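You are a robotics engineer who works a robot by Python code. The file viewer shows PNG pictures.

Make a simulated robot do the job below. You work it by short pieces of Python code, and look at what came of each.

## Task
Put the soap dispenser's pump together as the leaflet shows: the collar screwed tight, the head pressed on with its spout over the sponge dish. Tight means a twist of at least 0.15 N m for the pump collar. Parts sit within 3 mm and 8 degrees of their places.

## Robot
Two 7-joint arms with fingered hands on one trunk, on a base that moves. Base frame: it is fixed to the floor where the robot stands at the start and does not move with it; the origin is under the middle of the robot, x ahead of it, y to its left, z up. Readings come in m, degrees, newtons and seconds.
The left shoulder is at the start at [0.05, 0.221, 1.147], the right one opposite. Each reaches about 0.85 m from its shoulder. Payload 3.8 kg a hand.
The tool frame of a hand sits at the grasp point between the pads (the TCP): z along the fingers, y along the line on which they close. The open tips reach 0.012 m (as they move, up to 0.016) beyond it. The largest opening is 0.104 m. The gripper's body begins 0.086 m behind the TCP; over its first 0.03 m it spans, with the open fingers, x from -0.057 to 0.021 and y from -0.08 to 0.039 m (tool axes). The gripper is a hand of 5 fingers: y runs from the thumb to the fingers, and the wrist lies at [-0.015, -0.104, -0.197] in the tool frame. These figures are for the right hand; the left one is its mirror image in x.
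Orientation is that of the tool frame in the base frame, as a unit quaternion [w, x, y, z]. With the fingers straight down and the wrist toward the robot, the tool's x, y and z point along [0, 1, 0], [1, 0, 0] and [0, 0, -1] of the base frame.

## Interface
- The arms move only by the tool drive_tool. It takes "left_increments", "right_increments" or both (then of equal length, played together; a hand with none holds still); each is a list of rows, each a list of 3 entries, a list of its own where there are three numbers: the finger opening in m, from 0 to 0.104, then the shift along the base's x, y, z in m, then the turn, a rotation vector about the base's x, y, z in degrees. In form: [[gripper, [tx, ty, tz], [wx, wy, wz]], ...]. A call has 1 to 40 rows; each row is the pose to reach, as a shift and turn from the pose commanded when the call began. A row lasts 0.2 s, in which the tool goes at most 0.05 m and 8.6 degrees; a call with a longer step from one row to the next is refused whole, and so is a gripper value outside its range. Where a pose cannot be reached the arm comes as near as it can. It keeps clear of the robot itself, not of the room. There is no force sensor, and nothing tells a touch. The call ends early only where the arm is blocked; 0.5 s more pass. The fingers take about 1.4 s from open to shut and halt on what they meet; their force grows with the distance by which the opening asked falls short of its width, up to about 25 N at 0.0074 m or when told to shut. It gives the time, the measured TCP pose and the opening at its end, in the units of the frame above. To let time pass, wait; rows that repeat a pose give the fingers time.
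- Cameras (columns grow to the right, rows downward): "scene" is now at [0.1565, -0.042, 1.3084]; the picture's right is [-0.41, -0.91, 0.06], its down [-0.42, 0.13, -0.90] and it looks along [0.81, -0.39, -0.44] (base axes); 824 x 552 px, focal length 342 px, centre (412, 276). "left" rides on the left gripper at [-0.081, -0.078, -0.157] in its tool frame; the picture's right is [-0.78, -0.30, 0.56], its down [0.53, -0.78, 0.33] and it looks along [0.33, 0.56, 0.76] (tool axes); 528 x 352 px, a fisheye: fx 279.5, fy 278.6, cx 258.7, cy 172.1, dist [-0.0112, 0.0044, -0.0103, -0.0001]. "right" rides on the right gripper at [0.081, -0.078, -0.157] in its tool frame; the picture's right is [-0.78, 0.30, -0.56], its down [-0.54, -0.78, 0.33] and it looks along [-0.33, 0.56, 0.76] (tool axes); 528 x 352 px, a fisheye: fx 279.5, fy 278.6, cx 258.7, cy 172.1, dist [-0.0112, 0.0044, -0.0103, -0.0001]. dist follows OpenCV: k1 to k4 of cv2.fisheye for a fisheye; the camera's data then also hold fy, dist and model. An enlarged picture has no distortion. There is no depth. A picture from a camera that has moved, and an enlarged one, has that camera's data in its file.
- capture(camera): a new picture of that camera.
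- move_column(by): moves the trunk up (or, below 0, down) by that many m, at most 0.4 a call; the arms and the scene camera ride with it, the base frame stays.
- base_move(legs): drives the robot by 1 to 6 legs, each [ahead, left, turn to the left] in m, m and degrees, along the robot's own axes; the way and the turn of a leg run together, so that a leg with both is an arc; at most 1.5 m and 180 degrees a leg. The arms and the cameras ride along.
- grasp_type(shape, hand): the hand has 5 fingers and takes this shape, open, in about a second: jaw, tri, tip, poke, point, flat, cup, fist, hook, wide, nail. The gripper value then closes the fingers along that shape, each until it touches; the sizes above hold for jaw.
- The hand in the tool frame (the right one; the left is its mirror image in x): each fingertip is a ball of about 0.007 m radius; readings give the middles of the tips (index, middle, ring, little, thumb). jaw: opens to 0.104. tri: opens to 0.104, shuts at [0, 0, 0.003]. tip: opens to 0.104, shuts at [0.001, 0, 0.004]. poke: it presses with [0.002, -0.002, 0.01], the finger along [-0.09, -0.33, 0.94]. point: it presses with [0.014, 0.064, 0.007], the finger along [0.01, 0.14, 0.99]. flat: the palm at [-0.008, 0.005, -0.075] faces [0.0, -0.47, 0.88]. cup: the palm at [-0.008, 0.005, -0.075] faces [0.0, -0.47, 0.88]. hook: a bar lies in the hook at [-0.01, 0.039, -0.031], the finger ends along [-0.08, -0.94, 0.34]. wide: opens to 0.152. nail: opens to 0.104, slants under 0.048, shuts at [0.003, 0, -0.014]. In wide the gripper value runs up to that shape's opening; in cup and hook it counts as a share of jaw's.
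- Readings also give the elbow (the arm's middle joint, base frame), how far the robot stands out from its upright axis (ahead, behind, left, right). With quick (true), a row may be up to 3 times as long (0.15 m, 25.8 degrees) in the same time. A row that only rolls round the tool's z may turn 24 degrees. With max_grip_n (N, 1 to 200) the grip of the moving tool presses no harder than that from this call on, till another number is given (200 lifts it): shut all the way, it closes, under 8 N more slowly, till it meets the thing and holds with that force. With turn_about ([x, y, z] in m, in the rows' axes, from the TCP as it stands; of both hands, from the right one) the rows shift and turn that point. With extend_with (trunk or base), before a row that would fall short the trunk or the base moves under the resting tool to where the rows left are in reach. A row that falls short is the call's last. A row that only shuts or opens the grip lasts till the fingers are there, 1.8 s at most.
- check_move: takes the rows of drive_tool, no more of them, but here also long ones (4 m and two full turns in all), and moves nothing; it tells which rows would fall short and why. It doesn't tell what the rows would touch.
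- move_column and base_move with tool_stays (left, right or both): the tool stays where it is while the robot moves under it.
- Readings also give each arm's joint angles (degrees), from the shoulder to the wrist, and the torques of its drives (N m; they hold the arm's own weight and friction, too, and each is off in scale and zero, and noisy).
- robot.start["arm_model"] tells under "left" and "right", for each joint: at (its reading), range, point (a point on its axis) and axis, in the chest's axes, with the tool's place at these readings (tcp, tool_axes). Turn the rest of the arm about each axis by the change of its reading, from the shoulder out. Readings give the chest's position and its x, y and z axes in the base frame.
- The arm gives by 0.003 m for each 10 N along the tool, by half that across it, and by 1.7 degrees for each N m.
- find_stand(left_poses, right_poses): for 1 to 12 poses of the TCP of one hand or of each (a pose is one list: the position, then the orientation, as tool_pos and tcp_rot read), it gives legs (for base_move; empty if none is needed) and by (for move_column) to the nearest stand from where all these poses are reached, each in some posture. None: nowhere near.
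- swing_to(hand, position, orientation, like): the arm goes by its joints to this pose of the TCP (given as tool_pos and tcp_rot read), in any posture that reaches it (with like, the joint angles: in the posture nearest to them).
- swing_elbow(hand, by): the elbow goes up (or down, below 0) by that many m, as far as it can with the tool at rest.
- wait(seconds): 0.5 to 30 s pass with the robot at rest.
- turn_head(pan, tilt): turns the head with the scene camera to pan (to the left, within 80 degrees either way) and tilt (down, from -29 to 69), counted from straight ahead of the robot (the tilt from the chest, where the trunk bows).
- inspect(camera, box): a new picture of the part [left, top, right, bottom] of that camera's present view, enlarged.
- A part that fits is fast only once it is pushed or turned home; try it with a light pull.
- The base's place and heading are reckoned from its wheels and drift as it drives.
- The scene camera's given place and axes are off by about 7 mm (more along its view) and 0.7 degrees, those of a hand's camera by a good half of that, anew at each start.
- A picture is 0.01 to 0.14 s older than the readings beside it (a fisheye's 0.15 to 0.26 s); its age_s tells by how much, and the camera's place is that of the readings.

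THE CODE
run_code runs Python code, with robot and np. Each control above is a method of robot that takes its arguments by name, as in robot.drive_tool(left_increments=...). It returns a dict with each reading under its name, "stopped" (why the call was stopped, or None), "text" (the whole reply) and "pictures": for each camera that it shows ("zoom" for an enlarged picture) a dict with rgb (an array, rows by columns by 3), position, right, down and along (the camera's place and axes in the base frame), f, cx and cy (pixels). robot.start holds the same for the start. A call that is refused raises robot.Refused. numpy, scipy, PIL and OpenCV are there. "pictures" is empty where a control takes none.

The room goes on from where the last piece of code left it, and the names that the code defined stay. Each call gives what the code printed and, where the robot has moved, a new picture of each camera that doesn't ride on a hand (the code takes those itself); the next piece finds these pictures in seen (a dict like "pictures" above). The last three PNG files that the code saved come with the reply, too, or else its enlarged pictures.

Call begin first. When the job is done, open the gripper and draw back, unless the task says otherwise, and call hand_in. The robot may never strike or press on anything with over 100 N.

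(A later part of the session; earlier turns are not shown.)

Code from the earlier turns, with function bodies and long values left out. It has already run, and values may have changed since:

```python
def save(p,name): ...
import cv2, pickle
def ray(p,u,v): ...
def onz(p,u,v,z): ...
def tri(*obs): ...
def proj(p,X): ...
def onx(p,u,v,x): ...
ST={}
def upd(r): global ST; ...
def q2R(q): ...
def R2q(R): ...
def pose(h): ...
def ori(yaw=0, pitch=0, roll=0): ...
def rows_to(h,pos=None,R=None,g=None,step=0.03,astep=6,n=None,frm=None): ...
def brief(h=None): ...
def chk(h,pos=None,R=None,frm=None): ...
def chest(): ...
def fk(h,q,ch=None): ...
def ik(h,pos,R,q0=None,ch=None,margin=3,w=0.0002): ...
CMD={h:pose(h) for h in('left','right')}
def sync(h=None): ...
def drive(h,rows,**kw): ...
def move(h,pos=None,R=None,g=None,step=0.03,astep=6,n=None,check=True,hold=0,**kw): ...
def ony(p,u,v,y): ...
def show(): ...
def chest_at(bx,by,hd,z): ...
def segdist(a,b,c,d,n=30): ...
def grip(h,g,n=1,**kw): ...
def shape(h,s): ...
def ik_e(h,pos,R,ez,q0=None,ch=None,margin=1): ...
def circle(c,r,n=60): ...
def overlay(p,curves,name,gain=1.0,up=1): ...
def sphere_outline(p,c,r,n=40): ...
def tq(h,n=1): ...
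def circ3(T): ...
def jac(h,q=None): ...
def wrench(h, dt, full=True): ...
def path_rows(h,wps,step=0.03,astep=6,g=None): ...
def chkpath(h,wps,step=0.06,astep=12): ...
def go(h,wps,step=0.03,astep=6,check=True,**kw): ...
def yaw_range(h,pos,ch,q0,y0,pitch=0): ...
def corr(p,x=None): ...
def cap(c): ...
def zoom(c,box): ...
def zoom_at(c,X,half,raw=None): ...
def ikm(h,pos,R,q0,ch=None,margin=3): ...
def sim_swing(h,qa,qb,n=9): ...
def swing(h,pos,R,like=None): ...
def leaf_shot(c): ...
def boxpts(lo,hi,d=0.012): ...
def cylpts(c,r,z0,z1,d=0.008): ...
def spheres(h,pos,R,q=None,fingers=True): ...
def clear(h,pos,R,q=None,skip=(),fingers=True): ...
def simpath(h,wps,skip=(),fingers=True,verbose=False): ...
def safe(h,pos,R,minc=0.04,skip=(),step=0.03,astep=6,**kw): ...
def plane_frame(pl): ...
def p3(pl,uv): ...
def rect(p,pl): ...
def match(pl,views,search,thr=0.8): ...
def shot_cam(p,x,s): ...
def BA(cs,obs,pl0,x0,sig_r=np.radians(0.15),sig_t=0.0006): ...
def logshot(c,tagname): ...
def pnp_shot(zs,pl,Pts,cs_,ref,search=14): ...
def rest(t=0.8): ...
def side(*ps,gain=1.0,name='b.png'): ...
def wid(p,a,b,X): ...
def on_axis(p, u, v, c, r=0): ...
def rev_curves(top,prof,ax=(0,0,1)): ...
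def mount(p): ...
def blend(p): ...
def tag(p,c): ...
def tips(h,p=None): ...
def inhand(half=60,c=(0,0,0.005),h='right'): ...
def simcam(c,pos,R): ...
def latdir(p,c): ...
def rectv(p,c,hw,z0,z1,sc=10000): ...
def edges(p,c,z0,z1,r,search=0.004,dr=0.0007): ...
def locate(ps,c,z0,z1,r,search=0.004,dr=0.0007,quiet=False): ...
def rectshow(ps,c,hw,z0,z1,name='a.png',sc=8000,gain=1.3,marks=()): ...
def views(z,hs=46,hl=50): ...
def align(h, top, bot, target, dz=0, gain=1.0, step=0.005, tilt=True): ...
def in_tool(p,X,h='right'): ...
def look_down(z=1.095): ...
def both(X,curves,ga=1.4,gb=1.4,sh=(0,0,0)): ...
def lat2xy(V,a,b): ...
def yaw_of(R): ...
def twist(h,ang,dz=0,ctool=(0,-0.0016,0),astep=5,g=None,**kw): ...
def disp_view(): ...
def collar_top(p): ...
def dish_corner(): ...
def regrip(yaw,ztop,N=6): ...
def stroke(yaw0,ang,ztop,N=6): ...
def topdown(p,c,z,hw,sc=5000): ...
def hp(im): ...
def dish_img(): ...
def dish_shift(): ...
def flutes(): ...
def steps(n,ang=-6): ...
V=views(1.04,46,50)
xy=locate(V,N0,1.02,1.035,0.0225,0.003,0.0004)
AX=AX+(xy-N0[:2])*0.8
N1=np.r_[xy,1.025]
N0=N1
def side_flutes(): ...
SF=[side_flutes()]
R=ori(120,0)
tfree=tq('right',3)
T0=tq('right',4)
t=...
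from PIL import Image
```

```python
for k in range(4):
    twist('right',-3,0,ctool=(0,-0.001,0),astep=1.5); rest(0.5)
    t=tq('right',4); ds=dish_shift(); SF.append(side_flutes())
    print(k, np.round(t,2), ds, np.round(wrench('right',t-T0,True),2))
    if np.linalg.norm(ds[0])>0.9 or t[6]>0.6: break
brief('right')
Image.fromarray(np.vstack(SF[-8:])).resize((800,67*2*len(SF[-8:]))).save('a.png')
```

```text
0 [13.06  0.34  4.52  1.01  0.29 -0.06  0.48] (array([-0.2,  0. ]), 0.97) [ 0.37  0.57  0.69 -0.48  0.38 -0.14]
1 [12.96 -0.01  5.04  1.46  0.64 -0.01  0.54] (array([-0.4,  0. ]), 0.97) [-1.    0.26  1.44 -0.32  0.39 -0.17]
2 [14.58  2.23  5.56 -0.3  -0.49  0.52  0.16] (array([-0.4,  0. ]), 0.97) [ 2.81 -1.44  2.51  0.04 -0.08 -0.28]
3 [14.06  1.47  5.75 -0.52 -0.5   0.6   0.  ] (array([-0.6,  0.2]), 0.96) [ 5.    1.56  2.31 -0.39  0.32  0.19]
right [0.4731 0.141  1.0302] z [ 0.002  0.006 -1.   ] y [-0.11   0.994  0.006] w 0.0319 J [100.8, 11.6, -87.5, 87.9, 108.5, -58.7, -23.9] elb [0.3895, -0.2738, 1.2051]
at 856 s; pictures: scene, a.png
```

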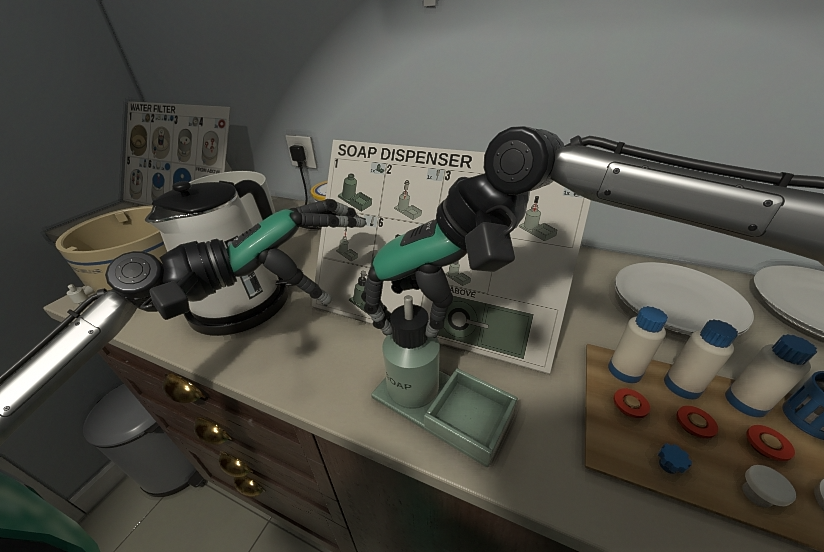

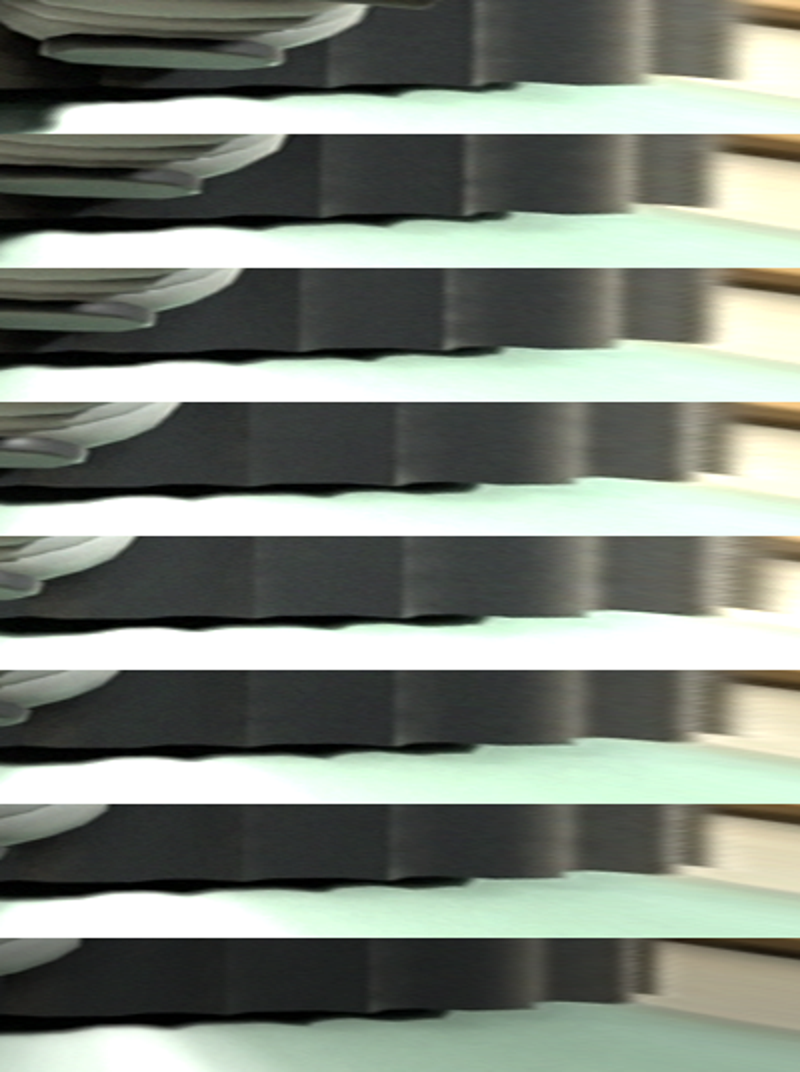

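```python
for k in range(5):
    twist('right',-3,0,ctool=(0,-0.001,0),astep=1.5); rest(0.5)
    t=tq('right',4); ds=dish_shift(); SF.append(side_flutes())
    print(k, np.round(t,2), ds, np.round(wrench('right',t-T0,True),2), np.round(pose('right')[0],4))
    if np.linalg.norm(ds[0])>1.8 or t[6]>0.7: break
brief('right'); print(CMD['right'][0])
Image.fromarray(np.vstack(SF[-8:])).resize((800,67*2*len(SF[-8:]))).save('a.png')
Z=zoom_at('scene',np.r_[N0[:2],1.03],45); Image.fromarray(np.asarray(Z['rgb']).astype('uint8')).save('b.png')
```

```text
0 [14.15  1.74  5.9  -1.23 -0.68  0.62  0.02] (array([-0.6,  0.4]), 0.94) [ 7.11  2.72  2.74 -0.69  0.57  0.29] [0.4735 0.1412 1.0301]
1 [13.86  2.    5.63 -1.34 -0.56  0.4   0.2 ] (array([-1. ,  0.6]), 0.91) [ 6.9   2.2   2.56 -0.75  0.71  0.15] [0.4738 0.1415 1.029 ]
2 [13.78  2.24  5.56 -1.2  -0.5   0.4   0.38] (array([-1.6,  1. ]), 0.87) [ 5.42  1.07  2.33 -0.48  0.49 -0.22] [0.4735 0.1416 1.0289]
right [0.4735 0.1416 1.0289] z [ 0.008  0.004 -1.   ] y [0.034 0.999 0.004] w 0.0313 J [103.1, 12.9, -89.7, 91.9, 103.4, -55.0, -11.8] elb [0.3894, -0.2793, 1.2149]
[0.4756 0.1401 1.029 ]
at 865 s; pictures: scene, a.png, b.png
```

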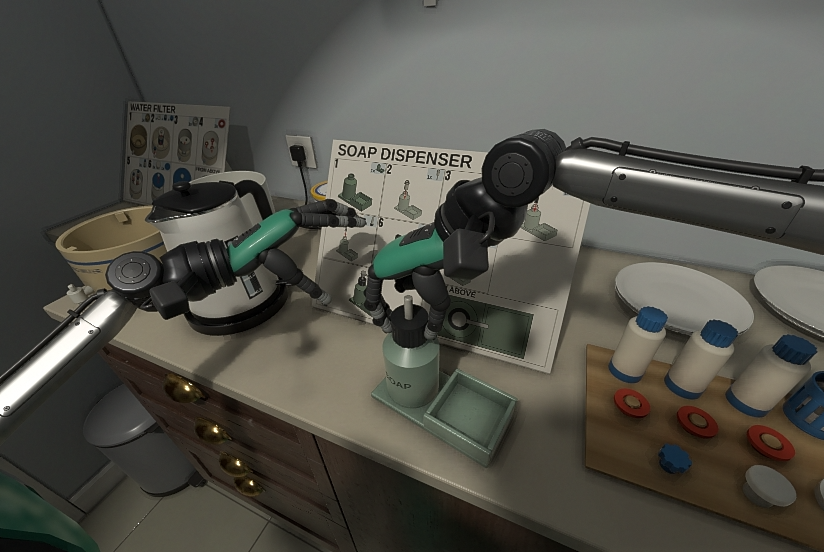

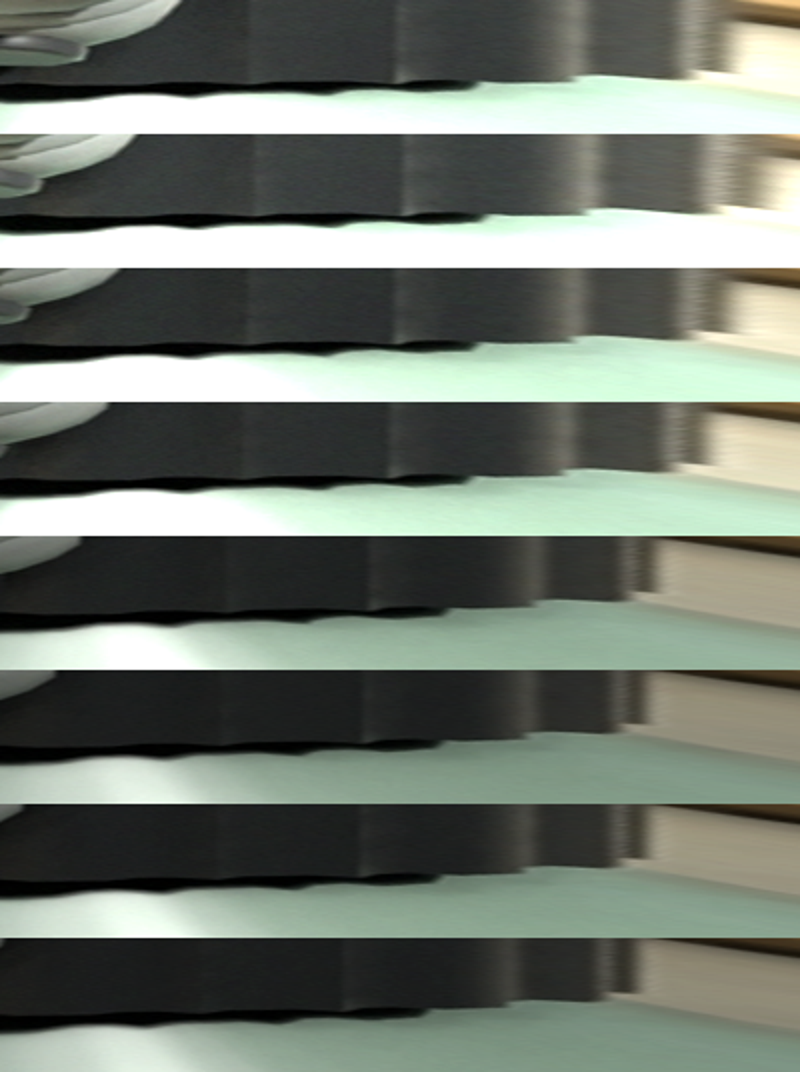

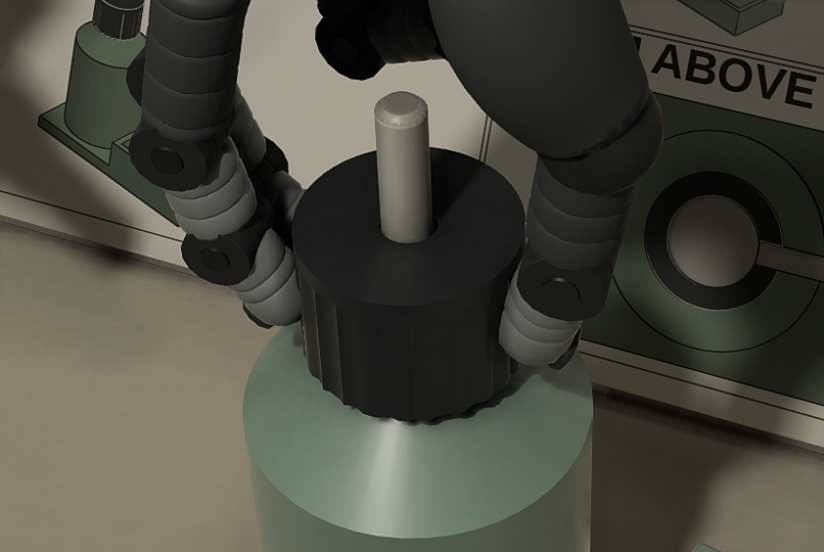

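```python
grip('right',0.062,n=3); rest(0.8)
print(np.round(tq('right',3),2)); brief('right')
p,R=CMD['right']
go('right',[(p+[0,0,0.095],None)],step=0.012); rest(0.8)
brief('right'); print(dish_shift())
V=views(1.04,45,70)
```

```text
[14.92  1.1   7.52  0.05  0.08  0.73  0.08]
right [0.4755 0.1404 1.0272] z [ 0.008 -0.002 -1.   ] y [ 0.054  0.999 -0.002] w 0.0626 J [103.3, 13.0, -90.2, 92.1, 102.7, -54.7, -10.3] elb [0.3889, -0.2773, 1.2136]
right [0.4762 0.141  1.1226] z [ 0.008 -0.002 -1.   ] y [ 0.054  0.999 -0.002] w 0.0626 J [110.7, 11.2, -83.3, 86.6, 110.2, -63.7, -11.2] elb [0.3825, -0.2685, 1.2576]
(array([-1.4,  0.8]), 0.88)
at 873 s; pictures: scene, 2109_zoom.png, 2111_zoom.png, 2113_zoom.png
```

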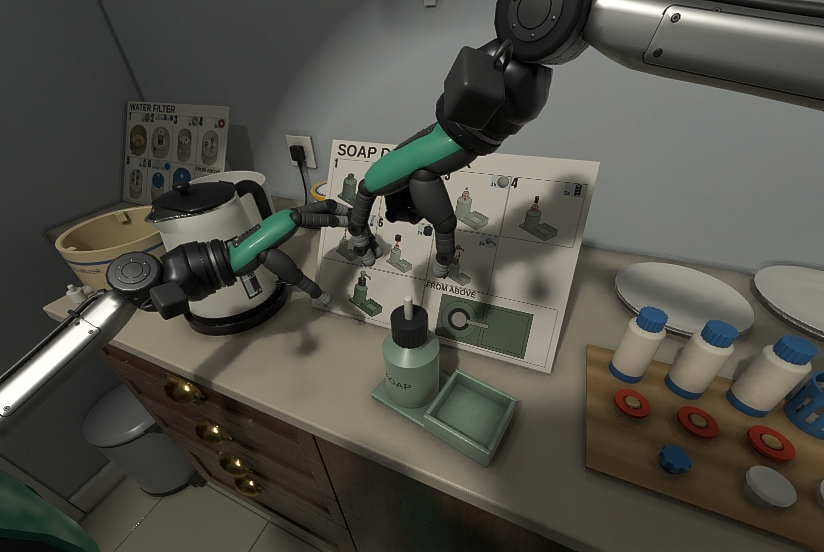

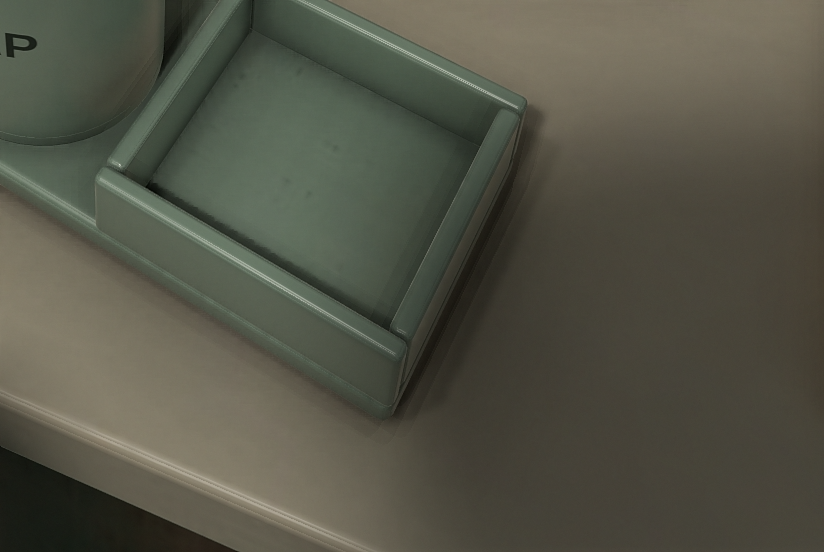

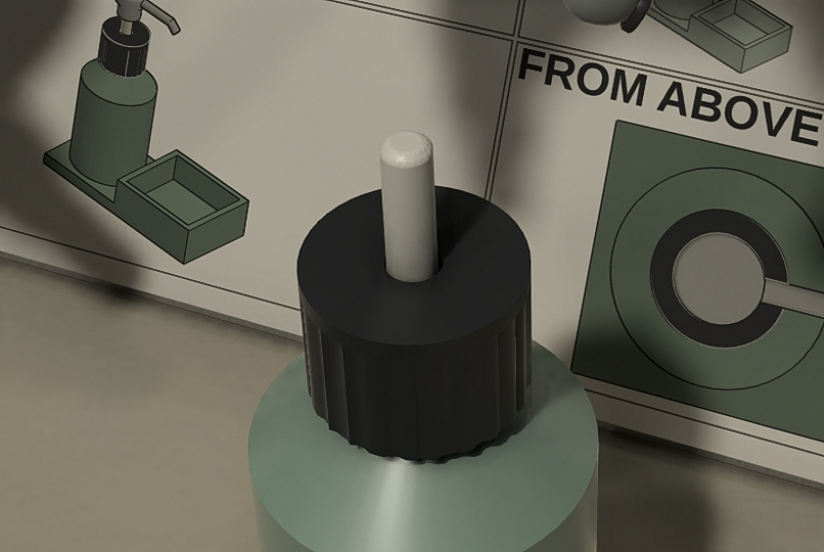

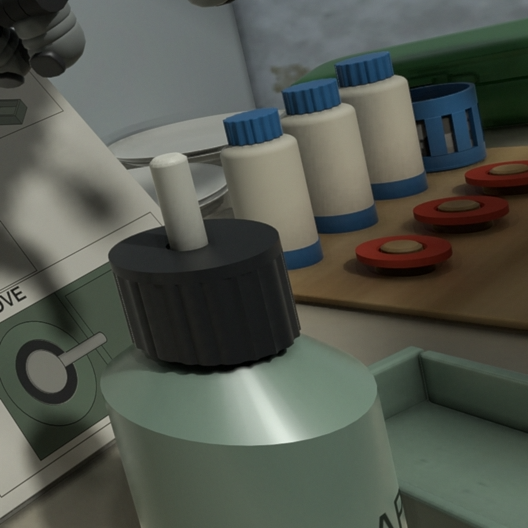

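```python
go('right',[([N0[0],0.05,1.135],ori(65)),([0.475,-0.15,1.14],ori(30))],step=0.025); rest(0.8)
brief('right')
Z1=zoom('scene',[415,225,505,290]); Z2=zoom('scene',[330,265,410,325]); 
ZD=zoom_at('scene',[0.468,0.09,0.93],85)
Image.fromarray(np.asarray(Z1['rgb']).astype('uint8')).save('a.png');Image.fromarray(np.asarray(Z2['rgb']).astype('uint8')).save('b.png');Image.fromarray(np.asarray(ZD['rgb']).astype('uint8')).save('c.png')
```

```text
right [ 0.4761 -0.1493  1.1387] z [ 0.004 -0.005 -1.   ] y [0.868 0.496 0.001] w 0.0626 J [125.4, 64.0, -90.8, 126.8, 94.4, -72.0, 36.1] elb [0.2334, -0.4909, 1.2521]
at 876 s; pictures: scene, a.png, b.png, c.png
```

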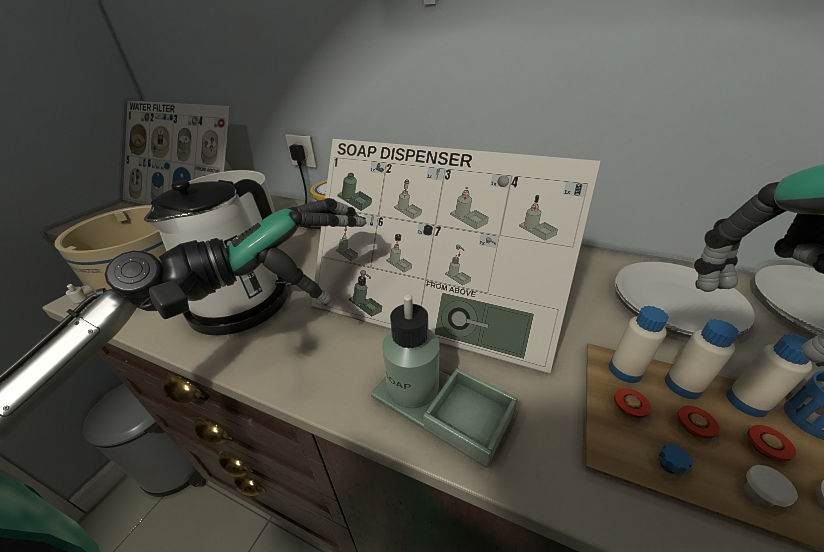

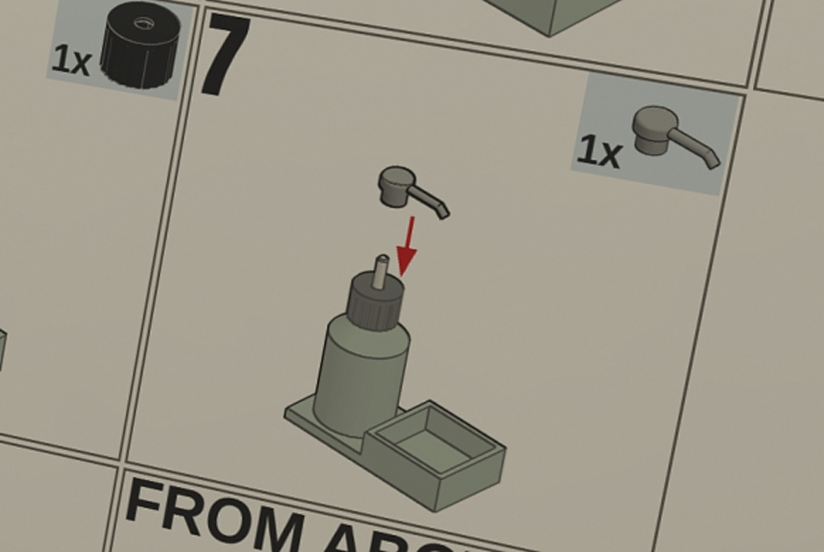

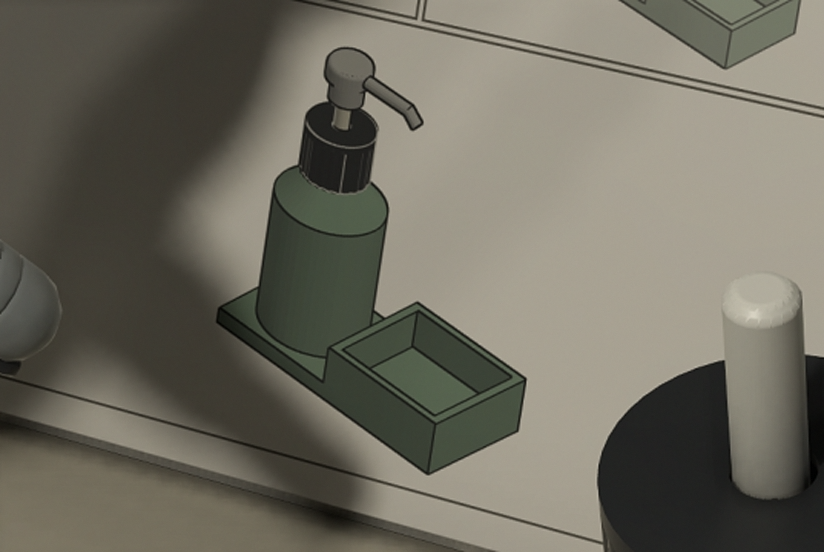

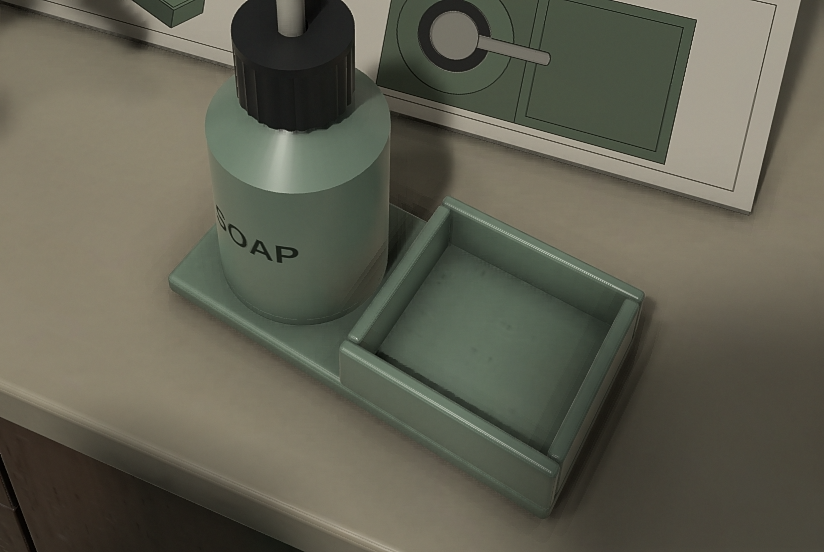

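```python
for z in (0.935,0.94):
    C=np.array([onz(ZD,u,v,z) for u,v in [(343,344),(448,198),(643,295),(558,472)]]);print(C.round(4))
    for a,b in ((0,3),(1,2)):
        d=C[b]-C[a];print('dir',np.degrees(np.arctan2(d[1],d[0])).round(2),np.linalg.norm(d).round(4))
    for a,b in ((0,1),(3,2)):
        d=C[b]-C[a];print('cross',(np.degrees(np.arctan2(d[1],d[0]))-90).round(2),np.linalg.norm(d).round(4))
    m=C.mean(0)[:2]-N0[:2];print('centre dir',np.degrees(np.arctan2(m[1],m[0])))
B=np.array([onz(ZD,u,v,0.905) for u,v in [(171,291),(546,519)]]);d=B[1]-B[0];print(B,np.degrees(np.arctan2(d[1],d[0])))
V=views(1.05,45,50)
locate(V,N0,1.05,1.066,0.005,search=0.003);locate(V,N0,1.025,1.036,0.0225,search=0.003)
rectshow(V,N0,0.03,1.0,1.085,marks=(0.005,),name='a.png',sc=7000)
Image.fromarray(topdown(ZD,[0.468,0.09],0.938,0.11,3500)).save('b.png')
```

```text
[[0.4269 0.1045 0.935 ]
 [0.5061 0.0853 0.935 ]
 [0.4863 0.0022 0.935 ]
 [0.407  0.0201 0.935 ]]
dir -103.27 0.0867
dir -103.41 0.0854
cross -103.68 0.0814
cross -102.76 0.0812
centre dir -102.15448264593157
[[0.424  0.1034 0.94  ]
 [0.5021 0.0844 0.94  ]
 [0.4826 0.0024 0.94  ]
 [0.4044 0.0201 0.94  ]]
dir -103.27 0.0856
dir -103.41 0.0843
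cross -103.68 0.0804
cross -102.76 0.0802
centre dir -104.16379606427603
[[0.4428 0.1883 0.905 ]
 [0.4051 0.021  0.905 ]] -102.69087388452924
z 1.05 1.066 lat mm [-0.1 -0.2] r mm [5.05 4.95] xy [0.4754 0.14  ]
z 1.025 1.036 lat mm [ 0.2 -1.1] r mm [22.4 22.2] xy [0.4764 0.1401]
at 876 s; pictures: a.png, b.png
```

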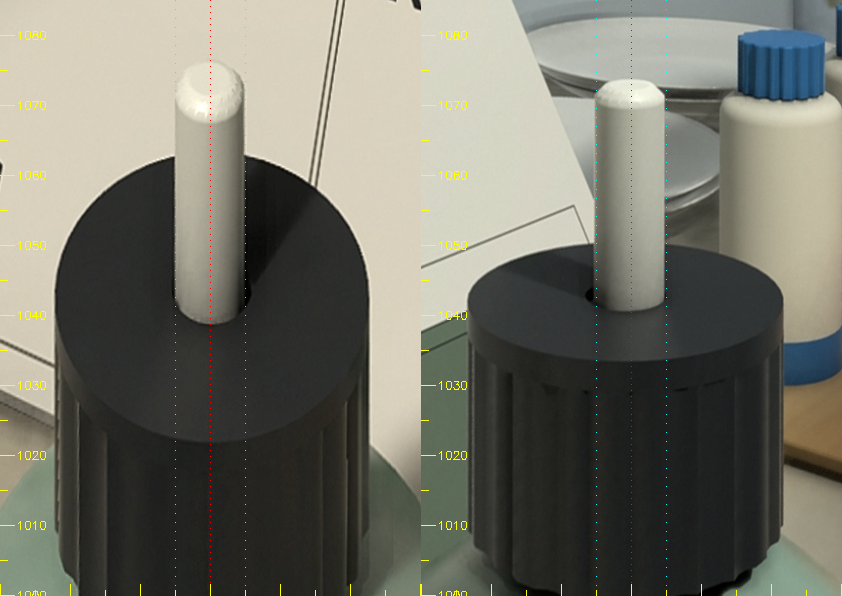

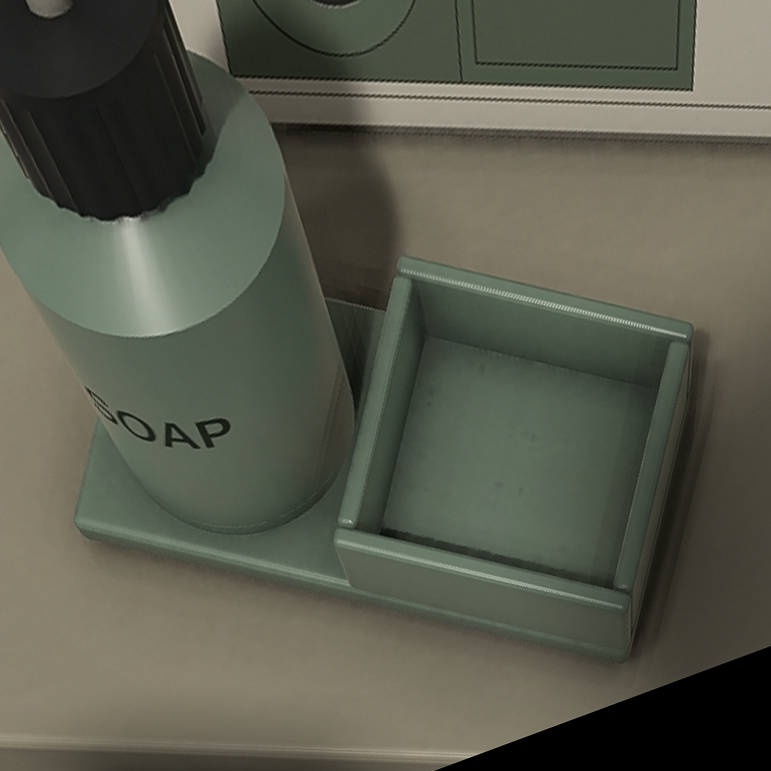

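```python
DDIR=-103.2; STEM=np.array([0.4754,0.1400,1.073])
go('right',[([0.46,-0.38,1.11],ori(10))],step=0.025)
upd(robot.turn_head(pan=-58,tilt=35)); rest(0.8)
brief('right')
H0=np.array([0.4278,-0.551,0.940])
for y in (0,15,25,35):
    rows=path_rows('right',[(H0+[0,0,0.12],ori(y)),(H0+[0,0,-0.005],ori(y))],0.05,8,None)
    print(y,robot.check_move(right_increments=rows)['text'][:300])
ZH=zoom_at('scene',H0+[0,-0.015,0],46); ZR=zoom_at('right',H0+[0,-0.015,0],50)
```

```text
right [ 0.4606 -0.3801  1.107 ] z [ 0.002 -0.001 -1.   ] y [0.986 0.168 0.001] w 0.0626 J [119.9, 98.6, -86.9, 125.7, 91.3, -78.0, 18.1] elb [0.0839, -0.5316, 1.1698]
0 every row is in reach
right fingertips at the last pose, as now bent (base frame): [[0.466, -0.542, 0.93], [0.466, -0.56, 0.93], [0.42, -0.575, 0.99], [0.419, -0.586, 0.996], [0.389, -0.55, 0.931]]
15 every row is in reach
right fingertips at the last pose, as now bent (base frame): [[0.462, -0.532, 0.93], [0.467, -0.549, 0.93], [0.427, -0.576, 0.99], [0.429, -0.587, 0.996], [0.39, -0.56, 0.931]]
25 every row is in reach
right fingertips at the last pose, as now bent (base frame): [[0.458, -0.526, 0.93], [0.466, -0.543, 0.93], [0.432, -0.576, 0.99], [0.435, -0.586, 0.996], [0.392, -0.567, 0.931]]
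35 every row is in reach
right fingertips at the last pose, as now bent (base frame): [[0.454, -0.521, 0.93], [0.464, -0.536, 0.93], [0.436, -0.575, 0.99], [0.441, -0.584, 0.996], [0.396, -0.573, 0.931]]
at 882 s; pictures: scene, 2136_zoom.png, 2138_zoom.png
```

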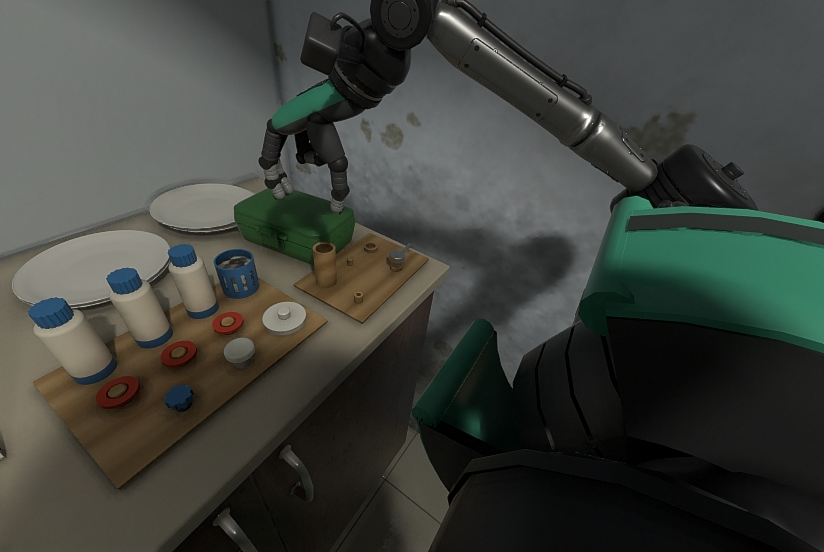

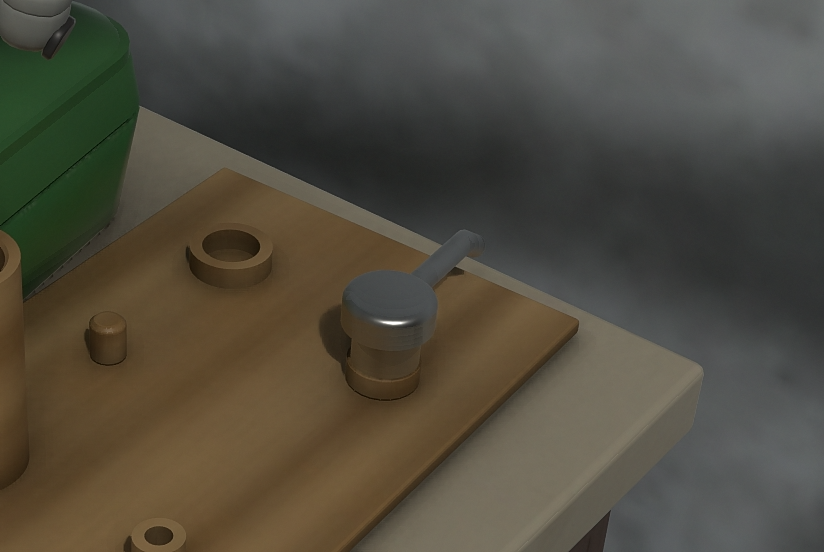

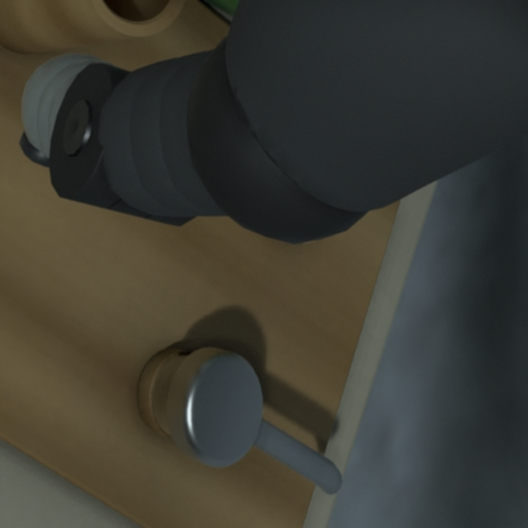

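```python
grip('right',0.040)
go('right',[(H0+[0,0,0.13],ori(22)),(H0+[0,0,0.035],ori(22))],step=0.02); rest(0.8)
brief('right'); print(np.array(ST['right_fingertips']).round(4), circ3(np.array(ST['right_fingertips'])))
HP=[(0,0.012),(-0.002,0.014),(-0.012,0.014),(-0.022,0.0105)]
ZS,ZA=both(H0,rev_curves(H0,HP))
```

```text
right [ 0.4273 -0.5506  0.9738] z [ 0.001 -0.003 -1.   ] y [ 0.928  0.372 -0.001] w 0.0405 J [111.8, 112.6, -99.5, 103.4, 105.7, -64.2, -35.3] elb [0.0183, -0.519, 1.1434]
[[ 0.0091  0.0269  0.0045]
 [-0.0093  0.0268  0.0042]
 [-0.0255 -0.0073 -0.0568]
 [-0.0364 -0.008  -0.0621]
 [ 0.0003 -0.0281  0.0032]] (array([0.    , 0.0001]), np.float64(0.02824592790499646))
tcp [ 0.4269 -0.5501  0.9734] cmd [ 0.4278 -0.551   0.975 ]
at 887 s; pictures: scene, a.png, b.png
```

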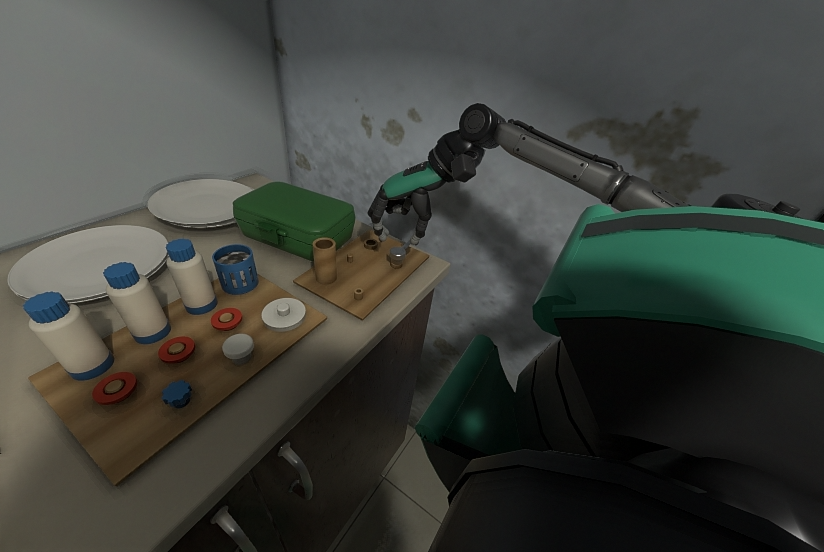

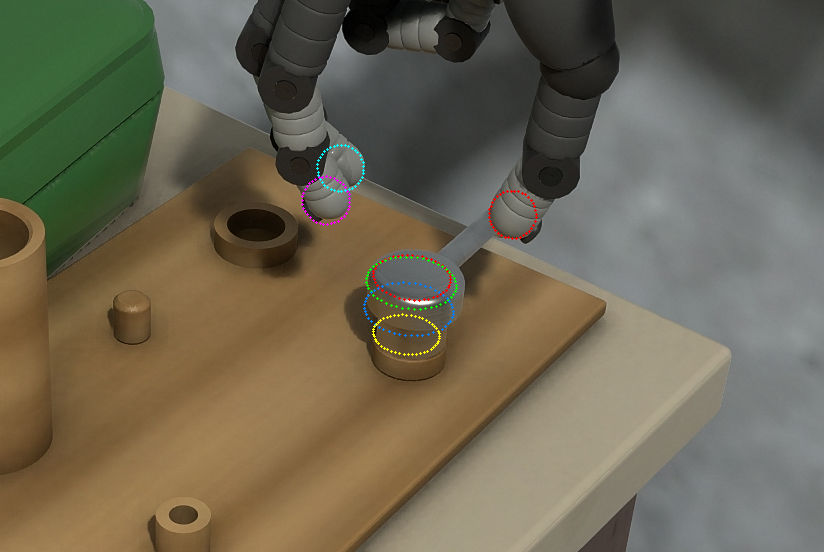

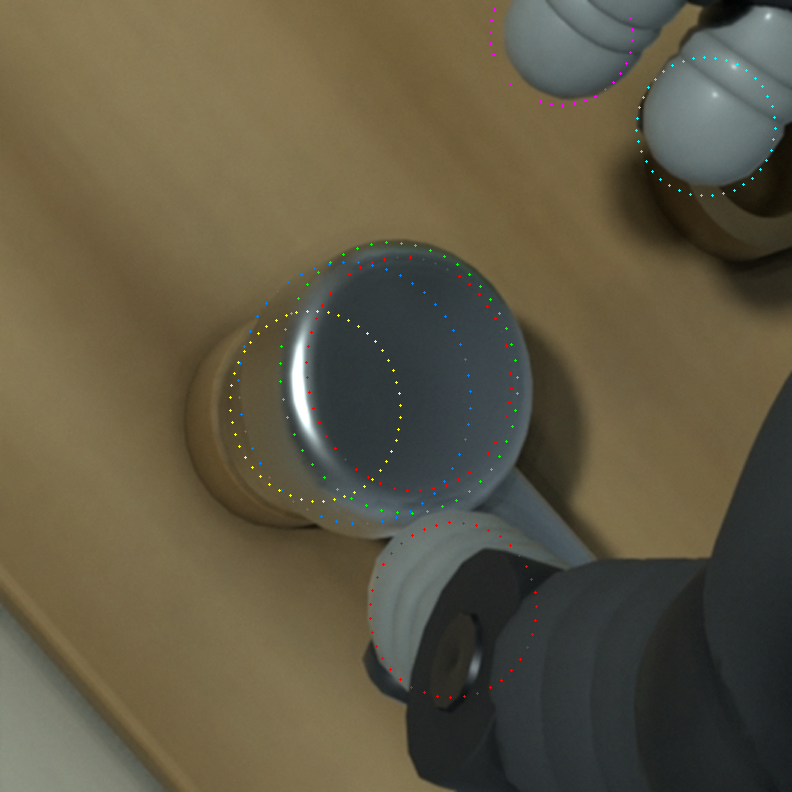

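```python
print(tri((ZS,415.5,279),(ZA,412/1.5,382/1.5)))
H1=np.array([0.4268,-0.5517,0.9412])
HP=[(0,0.0125),(-0.0025,0.015),(-0.012,0.015),(-0.024,0.0115)]
cv=rev_curves(H1,HP)
s=np.linspace(0.015,0.055,30)
cv+=[H1+np.c_[0*s,-s,0*s-0.006]]
overlay(ZS,cv,'a.png',1.4,2);overlay(ZA,cv,'b.png',1.6,1.5)
im=Image.open('a.png').crop((600,380,1100,820)).resize((1000,880),Image.BICUBIC);im.save('a.png')
overlay(ZR,cv,'c.png',1.6,1.5)
```

```text
(array([ 0.4272, -0.5521,  0.9391]), [0.0003, 0.0003])
at 887 s; pictures: b.png, a.png, c.png
```

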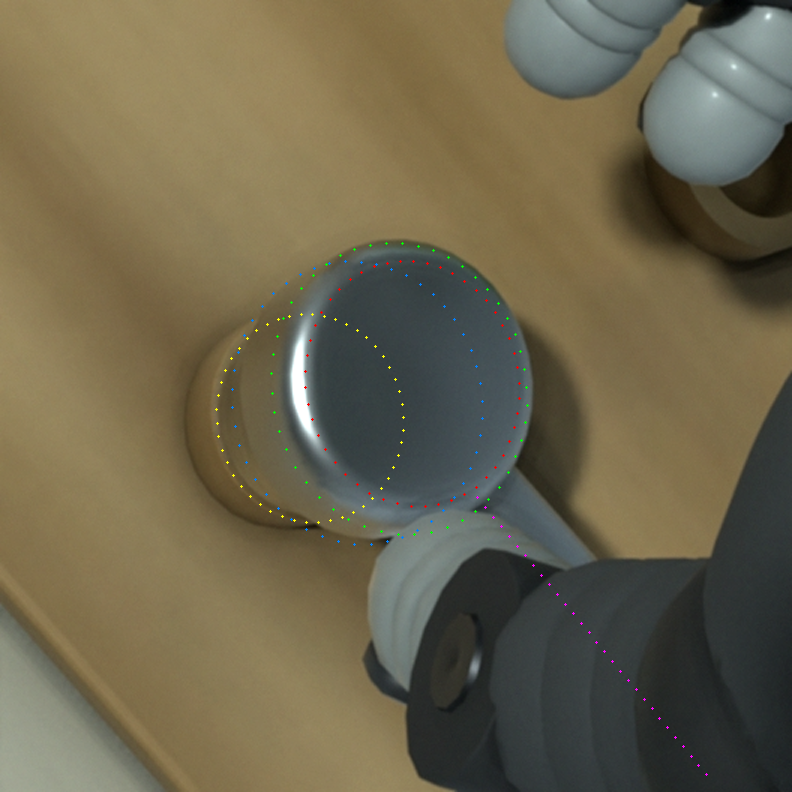

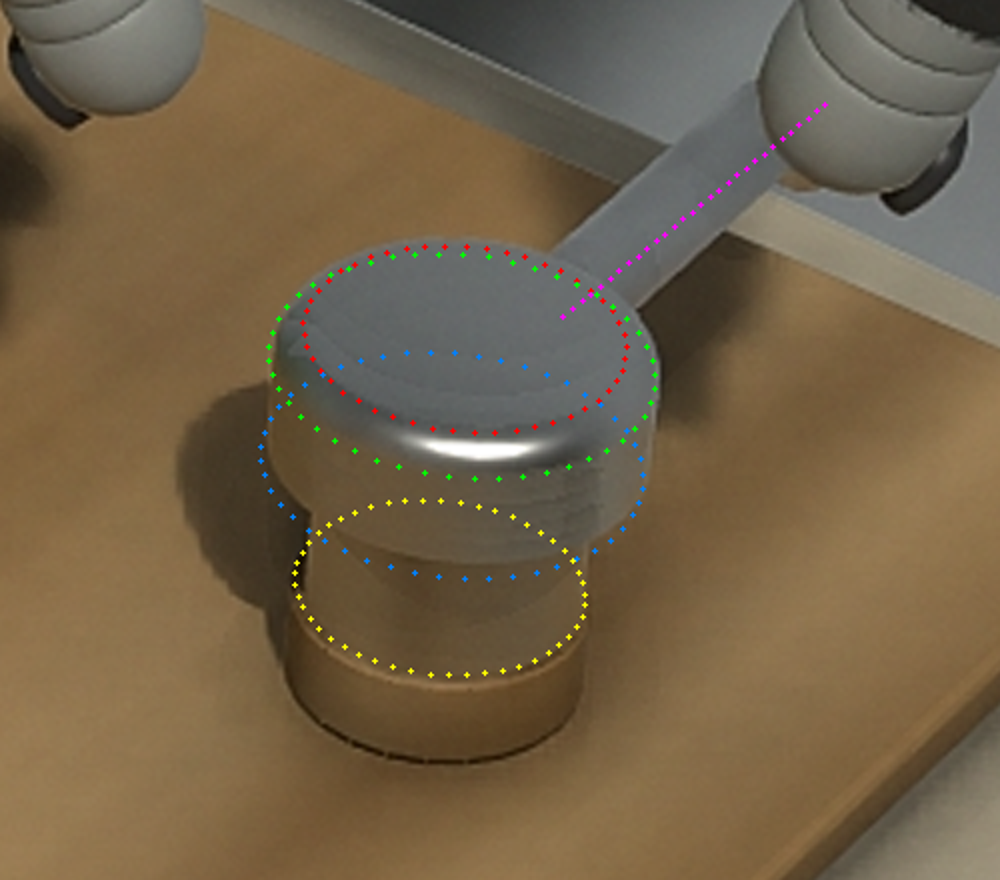

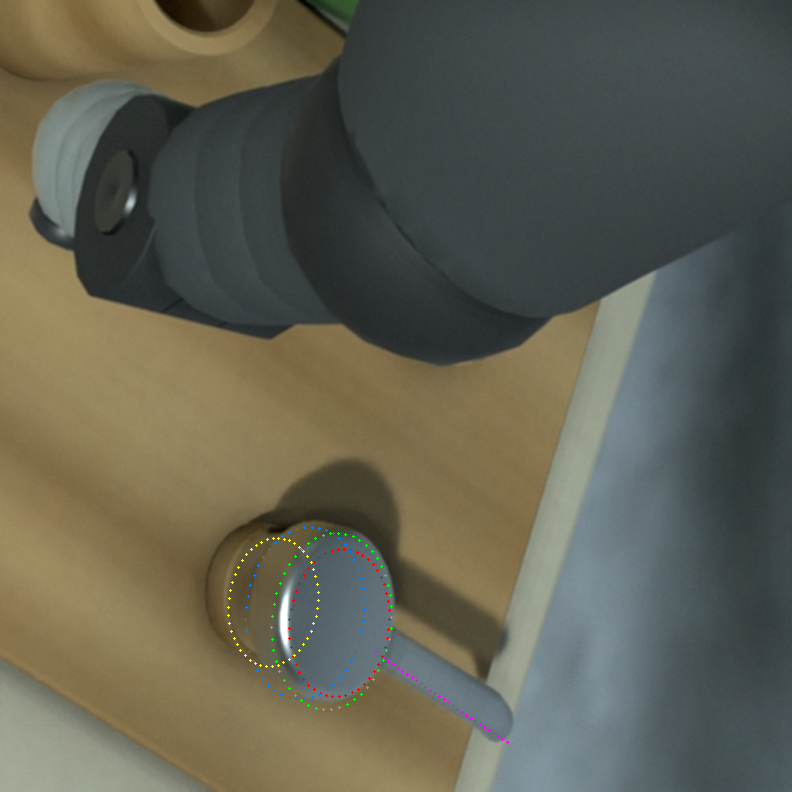

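```python
H1=np.array([0.4273,-0.5522,0.9405])
HP=[(0,0.0125),(-0.0025,0.015),(-0.0115,0.015),(-0.025,0.011)]
go('right',[(np.r_[H1[:2]+[0.0006,-0.0006],0.955],None),(np.r_[H1[:2]+[0.0006,-0.0006],0.9398],None)],step=0.006); rest(0.8)
brief('right'); print(tips('right').round(4), circ3(tips('right')))
ZS,ZA=both(H1,rev_curves(H1,HP))
```

```text
right [ 0.4284 -0.5524  0.9385] z [ 0.001 -0.003 -1.   ] y [ 0.928  0.372 -0.001] w 0.0405 J [110.1, 112.7, -103.8, 102.7, 106.4, -58.7, -38.2] elb [0.0187, -0.5199, 1.1436]
[[ 0.45   -0.534   0.934 ]
 [ 0.4567 -0.5511  0.9343]
 [ 0.4311 -0.5786  0.9954]
 [ 0.4345 -0.589   1.0007]
 [ 0.4022 -0.5626  0.9353]] (array([ 0.4285, -0.5523]), np.float64(0.028245563332195866))
tcp [ 0.4281 -0.5521  0.9389] cmd [ 0.4279 -0.5528  0.9398]
at 890 s; pictures: scene, a.png, b.png
```

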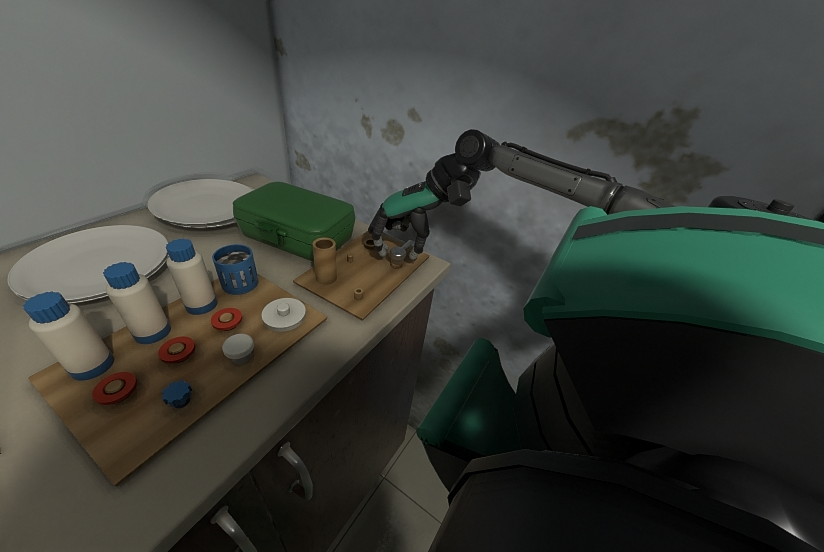

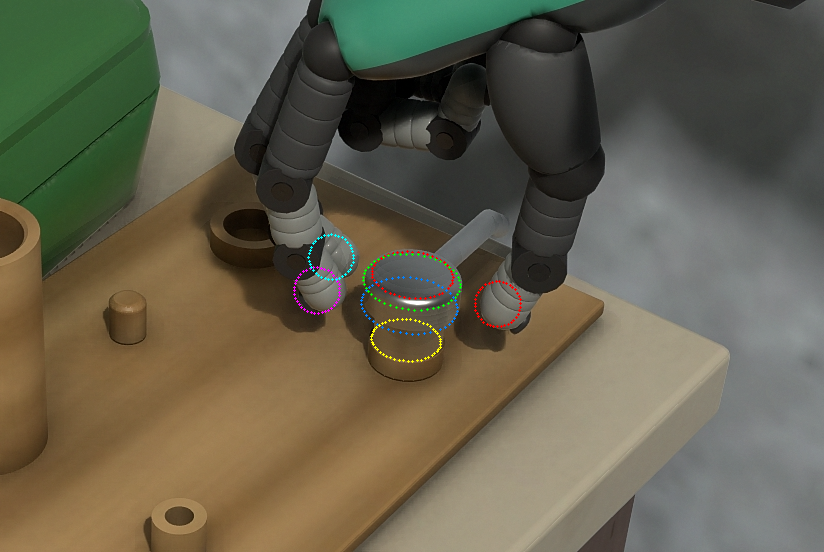

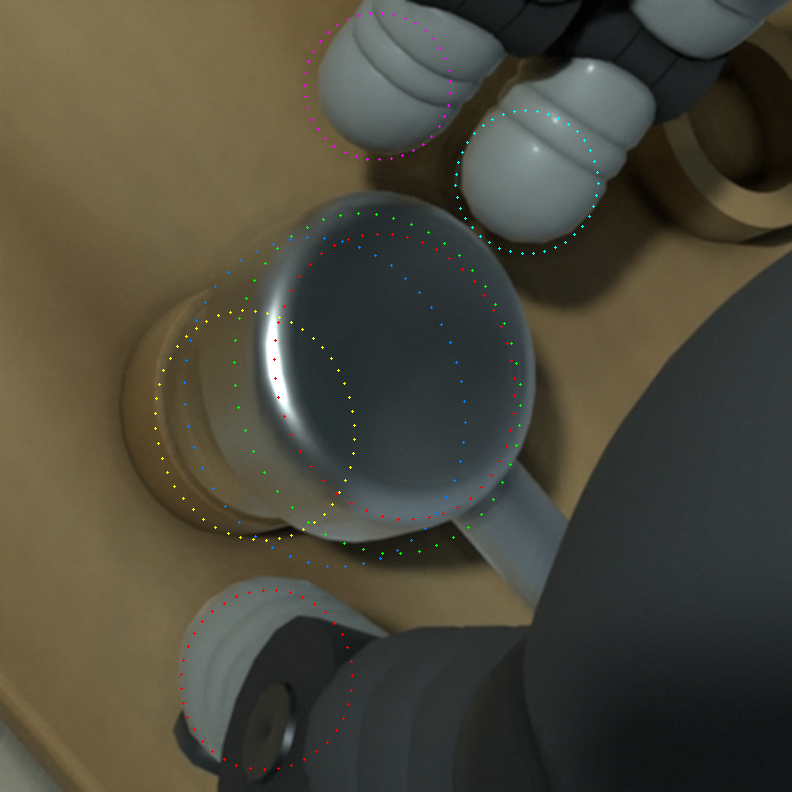

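```python
X=onz(ZA,406/1.5,354/1.5,0.9405);print(X,in_tool(ZA,X))
Xt=tri((ZS,412,272),(ZA,406/1.5,354/1.5));print(Xt,in_tool(ZA,Xt[0]))
H2=Xt[0]
overlay(ZS,rev_curves(H2,HP),'a.png',1.4,2);overlay(ZA,rev_curves(H2,HP),'b.png',1.6,1.5)
im=Image.open('a.png').crop((560,380,1100,820)).resize((1080,880),Image.BICUBIC);im.save('a.png')
```

```text
[ 0.4292 -0.5516  0.9405] [ 0.0001  0.0011 -0.0016]
(array([ 0.4271, -0.5509,  0.9427]), [0.0005, 0.0005]) [ 0.0015 -0.0005 -0.0038]
at 890 s; pictures: b.png, a.png
```

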